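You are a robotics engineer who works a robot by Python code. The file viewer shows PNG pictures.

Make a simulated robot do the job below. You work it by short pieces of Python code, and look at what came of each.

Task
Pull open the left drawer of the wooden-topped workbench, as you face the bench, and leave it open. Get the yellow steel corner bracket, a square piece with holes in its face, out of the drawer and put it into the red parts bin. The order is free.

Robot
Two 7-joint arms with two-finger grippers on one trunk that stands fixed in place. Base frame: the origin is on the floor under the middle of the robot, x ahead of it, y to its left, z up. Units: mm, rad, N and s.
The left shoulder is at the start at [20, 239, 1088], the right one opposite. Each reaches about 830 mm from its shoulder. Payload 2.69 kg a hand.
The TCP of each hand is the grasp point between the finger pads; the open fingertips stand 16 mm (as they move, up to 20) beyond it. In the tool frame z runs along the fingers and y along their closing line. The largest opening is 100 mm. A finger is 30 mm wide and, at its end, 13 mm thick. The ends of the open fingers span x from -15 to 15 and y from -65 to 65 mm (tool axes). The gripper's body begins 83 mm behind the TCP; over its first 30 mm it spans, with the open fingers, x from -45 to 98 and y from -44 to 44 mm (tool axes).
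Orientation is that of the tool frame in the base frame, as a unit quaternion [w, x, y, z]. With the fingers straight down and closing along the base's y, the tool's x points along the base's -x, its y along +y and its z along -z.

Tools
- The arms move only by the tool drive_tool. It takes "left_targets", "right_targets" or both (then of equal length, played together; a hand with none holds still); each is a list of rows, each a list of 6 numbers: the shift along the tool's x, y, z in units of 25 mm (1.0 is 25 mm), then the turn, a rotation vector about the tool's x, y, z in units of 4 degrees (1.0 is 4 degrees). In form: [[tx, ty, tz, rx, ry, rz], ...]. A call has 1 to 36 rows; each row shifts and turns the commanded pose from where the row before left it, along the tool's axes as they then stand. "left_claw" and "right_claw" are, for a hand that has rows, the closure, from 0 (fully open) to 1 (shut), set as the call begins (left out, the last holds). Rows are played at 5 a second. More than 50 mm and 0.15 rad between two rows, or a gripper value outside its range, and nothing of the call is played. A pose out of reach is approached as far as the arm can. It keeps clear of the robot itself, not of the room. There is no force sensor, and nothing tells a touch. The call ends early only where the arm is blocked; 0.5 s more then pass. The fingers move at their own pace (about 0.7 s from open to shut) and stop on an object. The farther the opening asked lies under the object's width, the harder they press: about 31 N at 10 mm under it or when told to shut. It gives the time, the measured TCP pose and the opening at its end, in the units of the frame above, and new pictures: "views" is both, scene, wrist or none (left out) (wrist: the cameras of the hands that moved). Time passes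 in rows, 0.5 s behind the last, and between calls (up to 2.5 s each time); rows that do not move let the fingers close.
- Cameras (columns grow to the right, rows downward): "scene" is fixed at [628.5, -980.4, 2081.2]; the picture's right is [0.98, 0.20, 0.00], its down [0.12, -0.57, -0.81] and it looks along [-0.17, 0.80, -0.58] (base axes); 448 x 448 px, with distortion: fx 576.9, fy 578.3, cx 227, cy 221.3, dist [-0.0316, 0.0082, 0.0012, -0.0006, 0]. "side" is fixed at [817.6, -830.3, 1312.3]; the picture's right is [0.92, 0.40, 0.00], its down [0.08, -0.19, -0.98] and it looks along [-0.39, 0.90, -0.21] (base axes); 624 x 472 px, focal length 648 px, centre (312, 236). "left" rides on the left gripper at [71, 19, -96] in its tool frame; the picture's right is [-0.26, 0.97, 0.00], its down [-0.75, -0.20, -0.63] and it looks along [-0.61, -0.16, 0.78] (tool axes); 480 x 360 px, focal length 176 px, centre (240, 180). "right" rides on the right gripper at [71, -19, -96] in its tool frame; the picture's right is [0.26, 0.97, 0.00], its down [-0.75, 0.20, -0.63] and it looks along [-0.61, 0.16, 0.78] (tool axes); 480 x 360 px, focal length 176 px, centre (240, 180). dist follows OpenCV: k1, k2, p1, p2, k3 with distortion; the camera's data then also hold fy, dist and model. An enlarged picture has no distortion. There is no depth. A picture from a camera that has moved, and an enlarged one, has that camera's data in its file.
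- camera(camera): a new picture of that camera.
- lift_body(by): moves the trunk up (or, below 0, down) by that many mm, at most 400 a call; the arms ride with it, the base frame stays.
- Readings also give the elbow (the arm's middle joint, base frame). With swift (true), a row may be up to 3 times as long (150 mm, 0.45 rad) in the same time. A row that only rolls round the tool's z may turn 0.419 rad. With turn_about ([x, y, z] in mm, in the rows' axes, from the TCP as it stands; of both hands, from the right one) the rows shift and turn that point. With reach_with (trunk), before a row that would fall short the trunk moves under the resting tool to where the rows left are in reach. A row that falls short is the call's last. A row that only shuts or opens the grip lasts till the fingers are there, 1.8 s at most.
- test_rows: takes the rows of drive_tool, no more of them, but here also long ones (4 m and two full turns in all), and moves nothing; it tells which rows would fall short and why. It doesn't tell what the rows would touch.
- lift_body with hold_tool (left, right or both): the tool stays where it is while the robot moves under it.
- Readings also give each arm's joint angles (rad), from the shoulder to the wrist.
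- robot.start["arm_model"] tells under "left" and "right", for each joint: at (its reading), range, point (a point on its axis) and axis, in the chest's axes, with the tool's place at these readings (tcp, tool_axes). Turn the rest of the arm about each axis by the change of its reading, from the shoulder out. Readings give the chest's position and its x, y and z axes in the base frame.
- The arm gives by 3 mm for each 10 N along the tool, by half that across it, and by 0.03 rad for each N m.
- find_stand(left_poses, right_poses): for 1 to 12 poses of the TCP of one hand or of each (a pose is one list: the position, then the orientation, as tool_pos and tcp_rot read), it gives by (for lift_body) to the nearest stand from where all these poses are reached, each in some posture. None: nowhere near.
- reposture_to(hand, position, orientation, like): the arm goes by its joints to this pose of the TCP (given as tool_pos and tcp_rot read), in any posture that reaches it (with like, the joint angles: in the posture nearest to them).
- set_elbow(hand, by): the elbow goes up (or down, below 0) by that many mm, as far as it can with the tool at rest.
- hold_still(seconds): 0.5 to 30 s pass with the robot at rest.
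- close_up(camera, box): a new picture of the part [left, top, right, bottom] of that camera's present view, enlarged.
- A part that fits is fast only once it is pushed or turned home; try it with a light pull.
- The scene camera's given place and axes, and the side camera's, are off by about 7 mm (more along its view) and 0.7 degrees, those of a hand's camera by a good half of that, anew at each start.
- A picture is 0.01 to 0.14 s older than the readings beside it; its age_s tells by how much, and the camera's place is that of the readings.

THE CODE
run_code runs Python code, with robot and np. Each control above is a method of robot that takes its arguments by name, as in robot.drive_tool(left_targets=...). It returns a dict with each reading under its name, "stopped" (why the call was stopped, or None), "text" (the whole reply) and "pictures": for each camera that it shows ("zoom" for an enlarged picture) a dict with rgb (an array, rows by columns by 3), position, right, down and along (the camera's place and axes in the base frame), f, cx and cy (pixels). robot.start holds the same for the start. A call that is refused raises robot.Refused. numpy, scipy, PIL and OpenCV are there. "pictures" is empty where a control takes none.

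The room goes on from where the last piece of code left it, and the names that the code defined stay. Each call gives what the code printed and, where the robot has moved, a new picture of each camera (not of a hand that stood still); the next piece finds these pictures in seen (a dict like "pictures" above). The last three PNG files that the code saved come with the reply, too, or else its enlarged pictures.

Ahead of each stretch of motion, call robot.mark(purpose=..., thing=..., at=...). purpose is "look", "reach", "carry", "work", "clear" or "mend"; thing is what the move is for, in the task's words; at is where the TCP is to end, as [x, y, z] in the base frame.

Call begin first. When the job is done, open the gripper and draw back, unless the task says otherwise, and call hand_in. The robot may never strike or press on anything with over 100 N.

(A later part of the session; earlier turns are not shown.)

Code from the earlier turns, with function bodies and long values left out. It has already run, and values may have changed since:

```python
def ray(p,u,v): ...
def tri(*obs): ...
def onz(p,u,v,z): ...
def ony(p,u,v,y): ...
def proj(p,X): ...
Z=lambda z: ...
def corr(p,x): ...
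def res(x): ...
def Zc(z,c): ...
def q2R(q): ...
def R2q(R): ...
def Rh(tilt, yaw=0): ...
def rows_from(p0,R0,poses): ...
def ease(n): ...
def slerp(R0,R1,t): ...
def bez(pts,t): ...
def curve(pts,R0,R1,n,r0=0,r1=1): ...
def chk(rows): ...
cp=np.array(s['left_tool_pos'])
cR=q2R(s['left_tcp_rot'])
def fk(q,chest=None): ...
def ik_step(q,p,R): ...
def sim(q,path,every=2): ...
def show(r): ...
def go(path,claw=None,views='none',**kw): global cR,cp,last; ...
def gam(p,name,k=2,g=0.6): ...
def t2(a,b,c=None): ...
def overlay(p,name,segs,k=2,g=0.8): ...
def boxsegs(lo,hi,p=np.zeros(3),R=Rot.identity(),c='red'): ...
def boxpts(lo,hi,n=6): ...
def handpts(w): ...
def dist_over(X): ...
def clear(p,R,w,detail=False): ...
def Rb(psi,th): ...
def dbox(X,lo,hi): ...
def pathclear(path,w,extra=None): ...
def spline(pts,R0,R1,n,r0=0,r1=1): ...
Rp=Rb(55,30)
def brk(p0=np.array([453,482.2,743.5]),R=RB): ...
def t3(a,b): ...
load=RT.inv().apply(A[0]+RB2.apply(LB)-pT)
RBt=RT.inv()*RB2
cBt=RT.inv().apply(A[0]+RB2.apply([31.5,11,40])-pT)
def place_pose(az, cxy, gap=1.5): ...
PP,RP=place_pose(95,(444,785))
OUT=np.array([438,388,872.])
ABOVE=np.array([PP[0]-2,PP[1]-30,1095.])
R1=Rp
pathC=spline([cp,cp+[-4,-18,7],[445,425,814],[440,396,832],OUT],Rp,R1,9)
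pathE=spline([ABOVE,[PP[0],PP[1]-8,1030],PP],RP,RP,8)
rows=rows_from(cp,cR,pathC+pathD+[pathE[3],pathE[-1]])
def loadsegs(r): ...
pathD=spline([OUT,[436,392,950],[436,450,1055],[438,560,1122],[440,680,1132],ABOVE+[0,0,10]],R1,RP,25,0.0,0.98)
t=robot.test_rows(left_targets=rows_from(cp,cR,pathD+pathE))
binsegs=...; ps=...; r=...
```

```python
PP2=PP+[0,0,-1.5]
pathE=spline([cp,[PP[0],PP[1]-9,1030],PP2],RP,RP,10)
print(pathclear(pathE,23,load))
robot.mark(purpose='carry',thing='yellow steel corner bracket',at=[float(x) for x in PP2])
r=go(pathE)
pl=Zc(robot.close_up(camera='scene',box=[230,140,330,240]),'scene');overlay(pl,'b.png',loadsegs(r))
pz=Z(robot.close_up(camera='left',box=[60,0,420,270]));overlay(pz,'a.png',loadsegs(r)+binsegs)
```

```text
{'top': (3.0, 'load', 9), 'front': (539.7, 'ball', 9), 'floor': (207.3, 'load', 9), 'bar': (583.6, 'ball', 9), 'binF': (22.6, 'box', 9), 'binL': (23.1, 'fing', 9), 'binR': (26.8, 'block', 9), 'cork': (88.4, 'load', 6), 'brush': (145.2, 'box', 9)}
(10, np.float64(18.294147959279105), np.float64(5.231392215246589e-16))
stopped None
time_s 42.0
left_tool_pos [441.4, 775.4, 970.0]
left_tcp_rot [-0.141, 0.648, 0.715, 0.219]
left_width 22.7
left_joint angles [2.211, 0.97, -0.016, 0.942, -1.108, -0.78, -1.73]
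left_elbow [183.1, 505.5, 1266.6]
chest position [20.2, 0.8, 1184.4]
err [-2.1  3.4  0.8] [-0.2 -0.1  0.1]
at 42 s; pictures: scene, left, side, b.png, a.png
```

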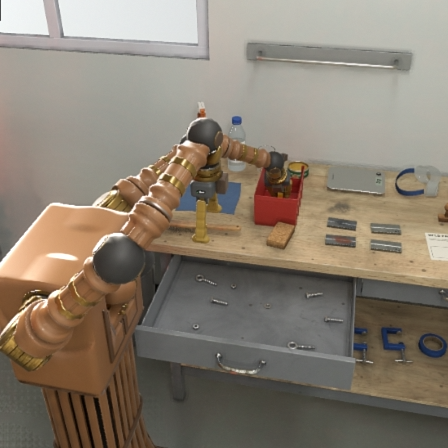

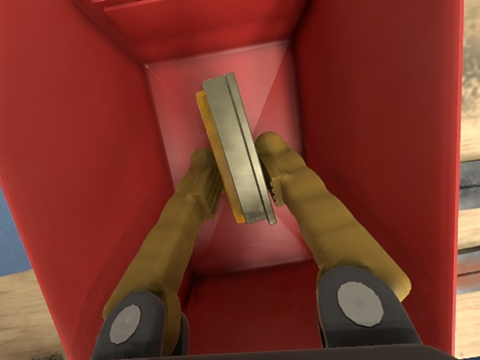

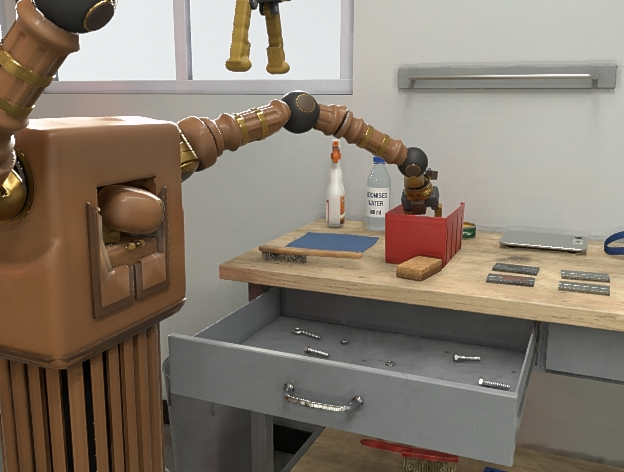

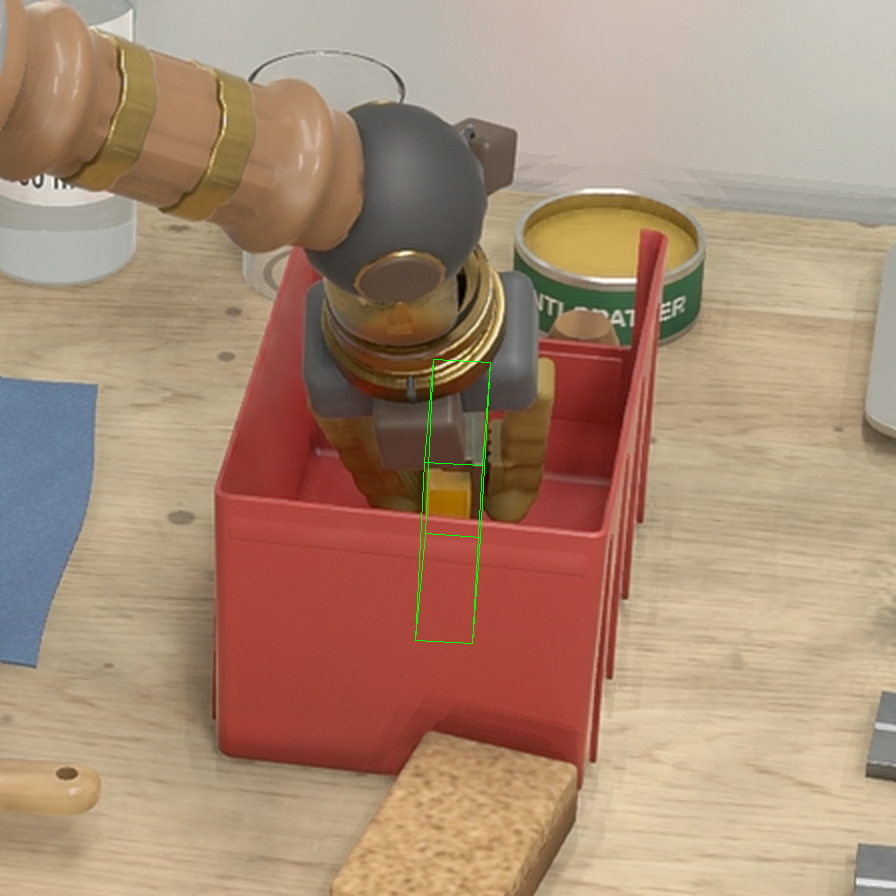

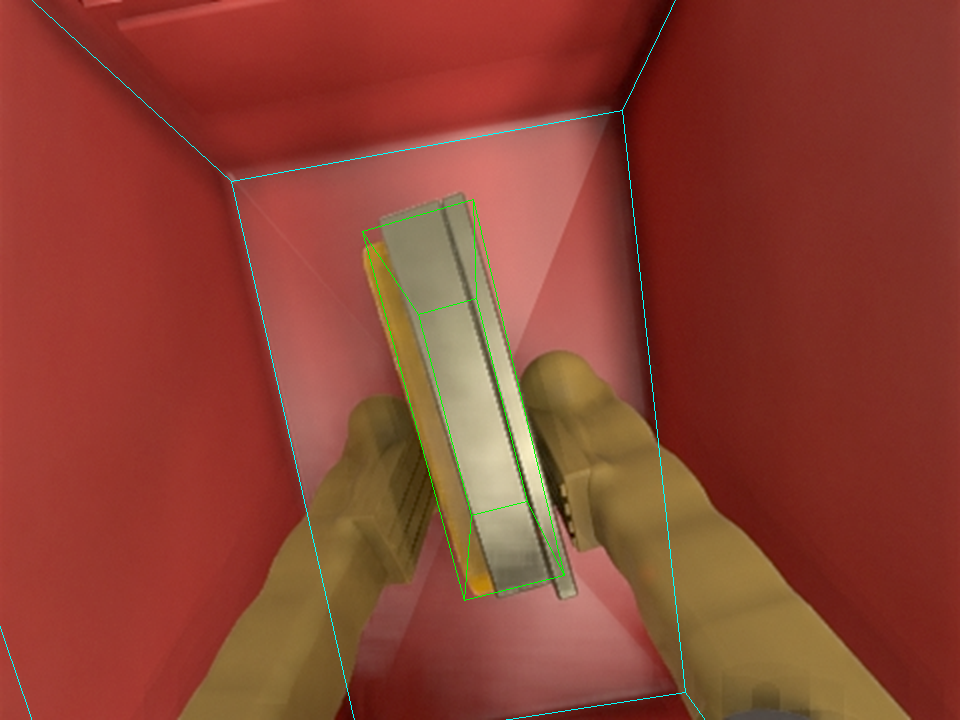

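```python
END=np.array([432,660,1150.])
pathF=spline([cp,cp+[-1,-10,50],cp+[-4,-35,110],END],RP,RP,10)
print(pathclear(pathF,58));t=robot.test_rows(left_targets=rows_from(cp,cR,pathF));print(t['text'])
robot.mark(purpose='clear',thing='yellow steel corner bracket',at=[float(x) for x in END])
r=go([(cp,RP)],claw=0.42)
if 'every row' in t['text']: r=go(pathF)
pl=Zc(robot.close_up(camera='scene',box=[230,140,330,240]),'scene');overlay(pl,'b.png',binsegs)
pz=Z(robot.close_up(camera='left',box=[120,0,360,180]));overlay(pz,'a.png',[])
```

```text
{'top': (49.1, 'fing', 0), 'front': (543.4, 'box', 9), 'floor': (254.5, 'fing', 0), 'bar': (588.7, 'ball', 0), 'binF': (27.1, 'box', 0), 'binL': (22.0, 'fing', 0), 'binR': (16.3, 'fing', 0), 'cork': (106.8, 'box', 0), 'brush': (150.2, 'box', 0)}
every row is in reach
(1, np.float64(0.0), np.float64(0.0))
stopped None
time_s 43.1
left_tool_pos [443.2, 773.0, 971.3]
left_tcp_rot [-0.143, 0.65, 0.713, 0.22]
left_width 58.1
left_joint angles [2.21, 0.967, -0.017, 0.944, -1.11, -0.778, -1.724]
left_elbow [183.0, 504.8, 1270.3]
chest position [19.6, 0.3, 1183.8]
err [-0.3  1.   2.1] [ 0.1  0.1 -0.2]
(10, np.float64(29.14114818995049), np.float64(0.0))
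stopped None
time_s 45.7
left_tool_pos [430.7, 659.0, 1152.1]
left_tcp_rot [-0.144, 0.649, 0.714, 0.221]
left_width 58.1
left_joint angles [2.848, 0.744, -0.204, 1.415, -1.197, -1.077, -1.52]
left_elbow [114.2, 461.9, 1401.2]
chest position [20.8, 0.1, 1187.3]
err [-1.3 -1.   2.1] [ 0.2  0.1 -0.1]
at 46 s; pictures: scene, left, side, b.png, a.png
```

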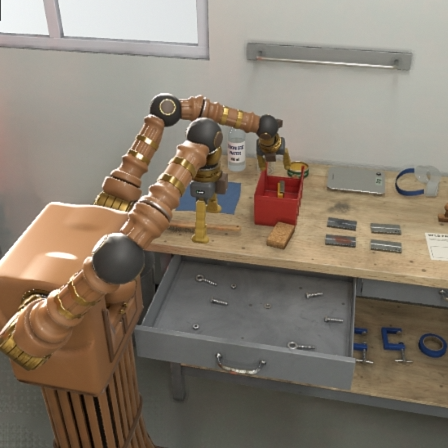

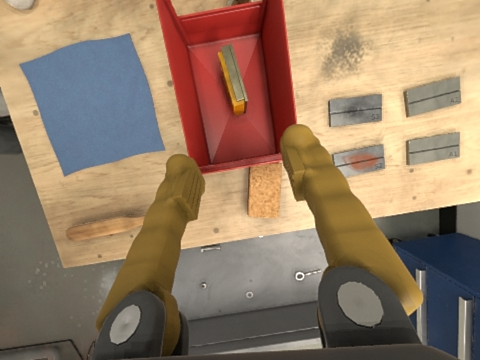

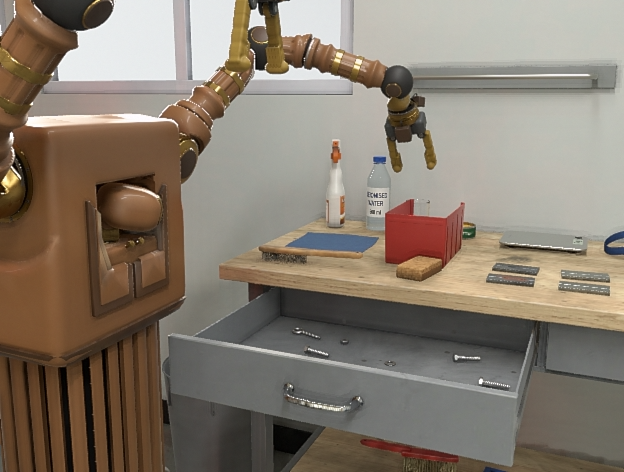

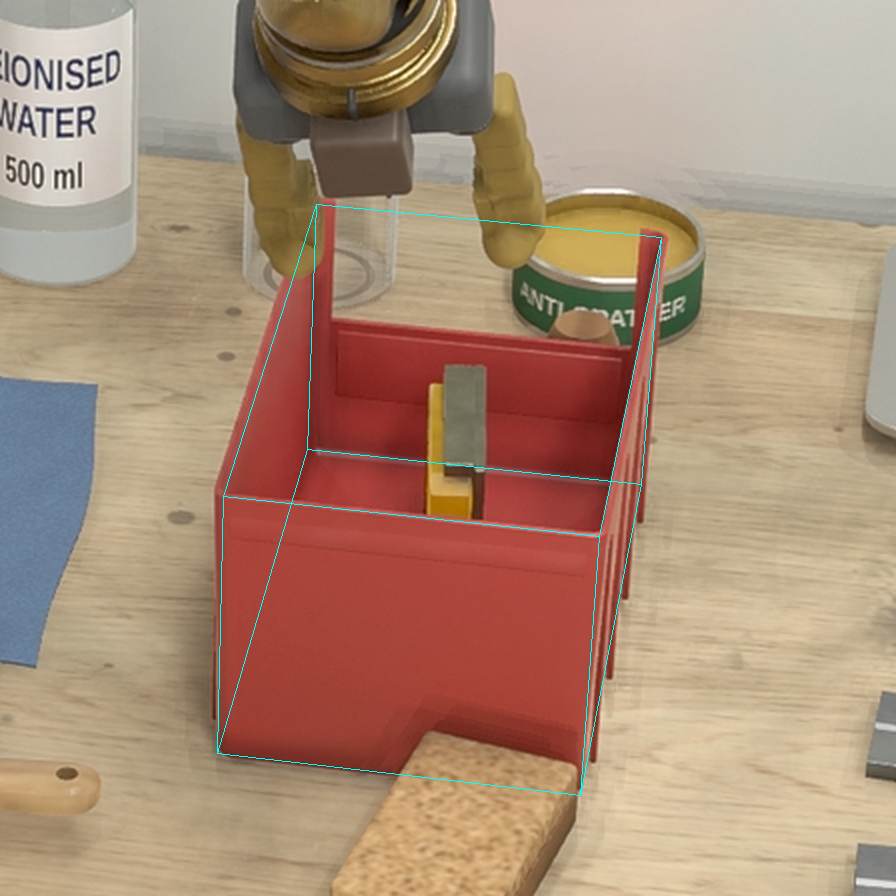

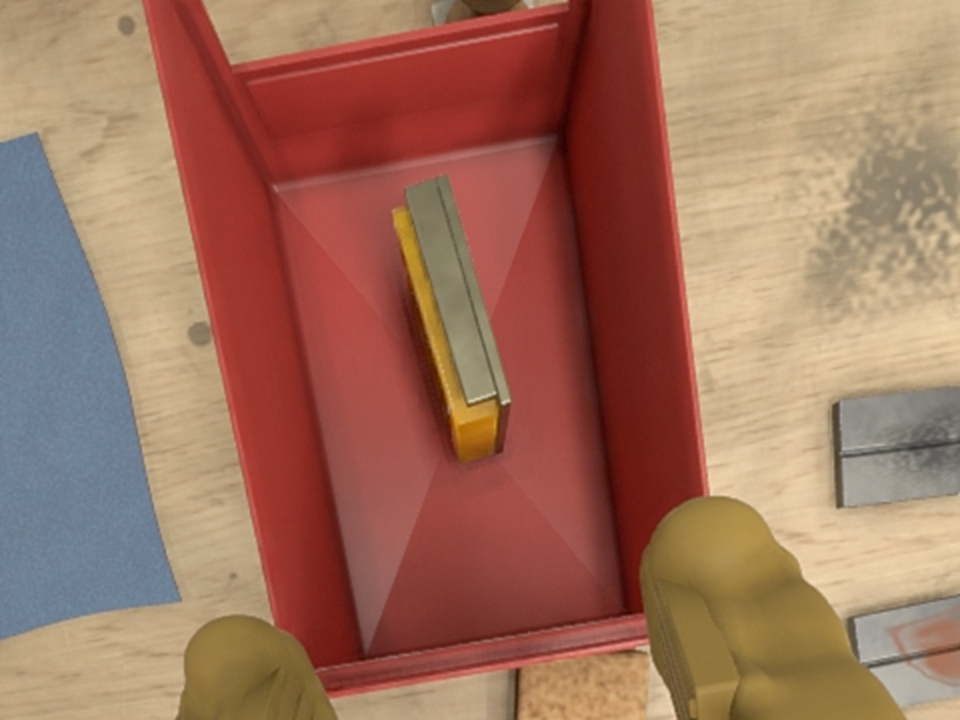

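Request:
hand_in()

```text
Handed in.
```

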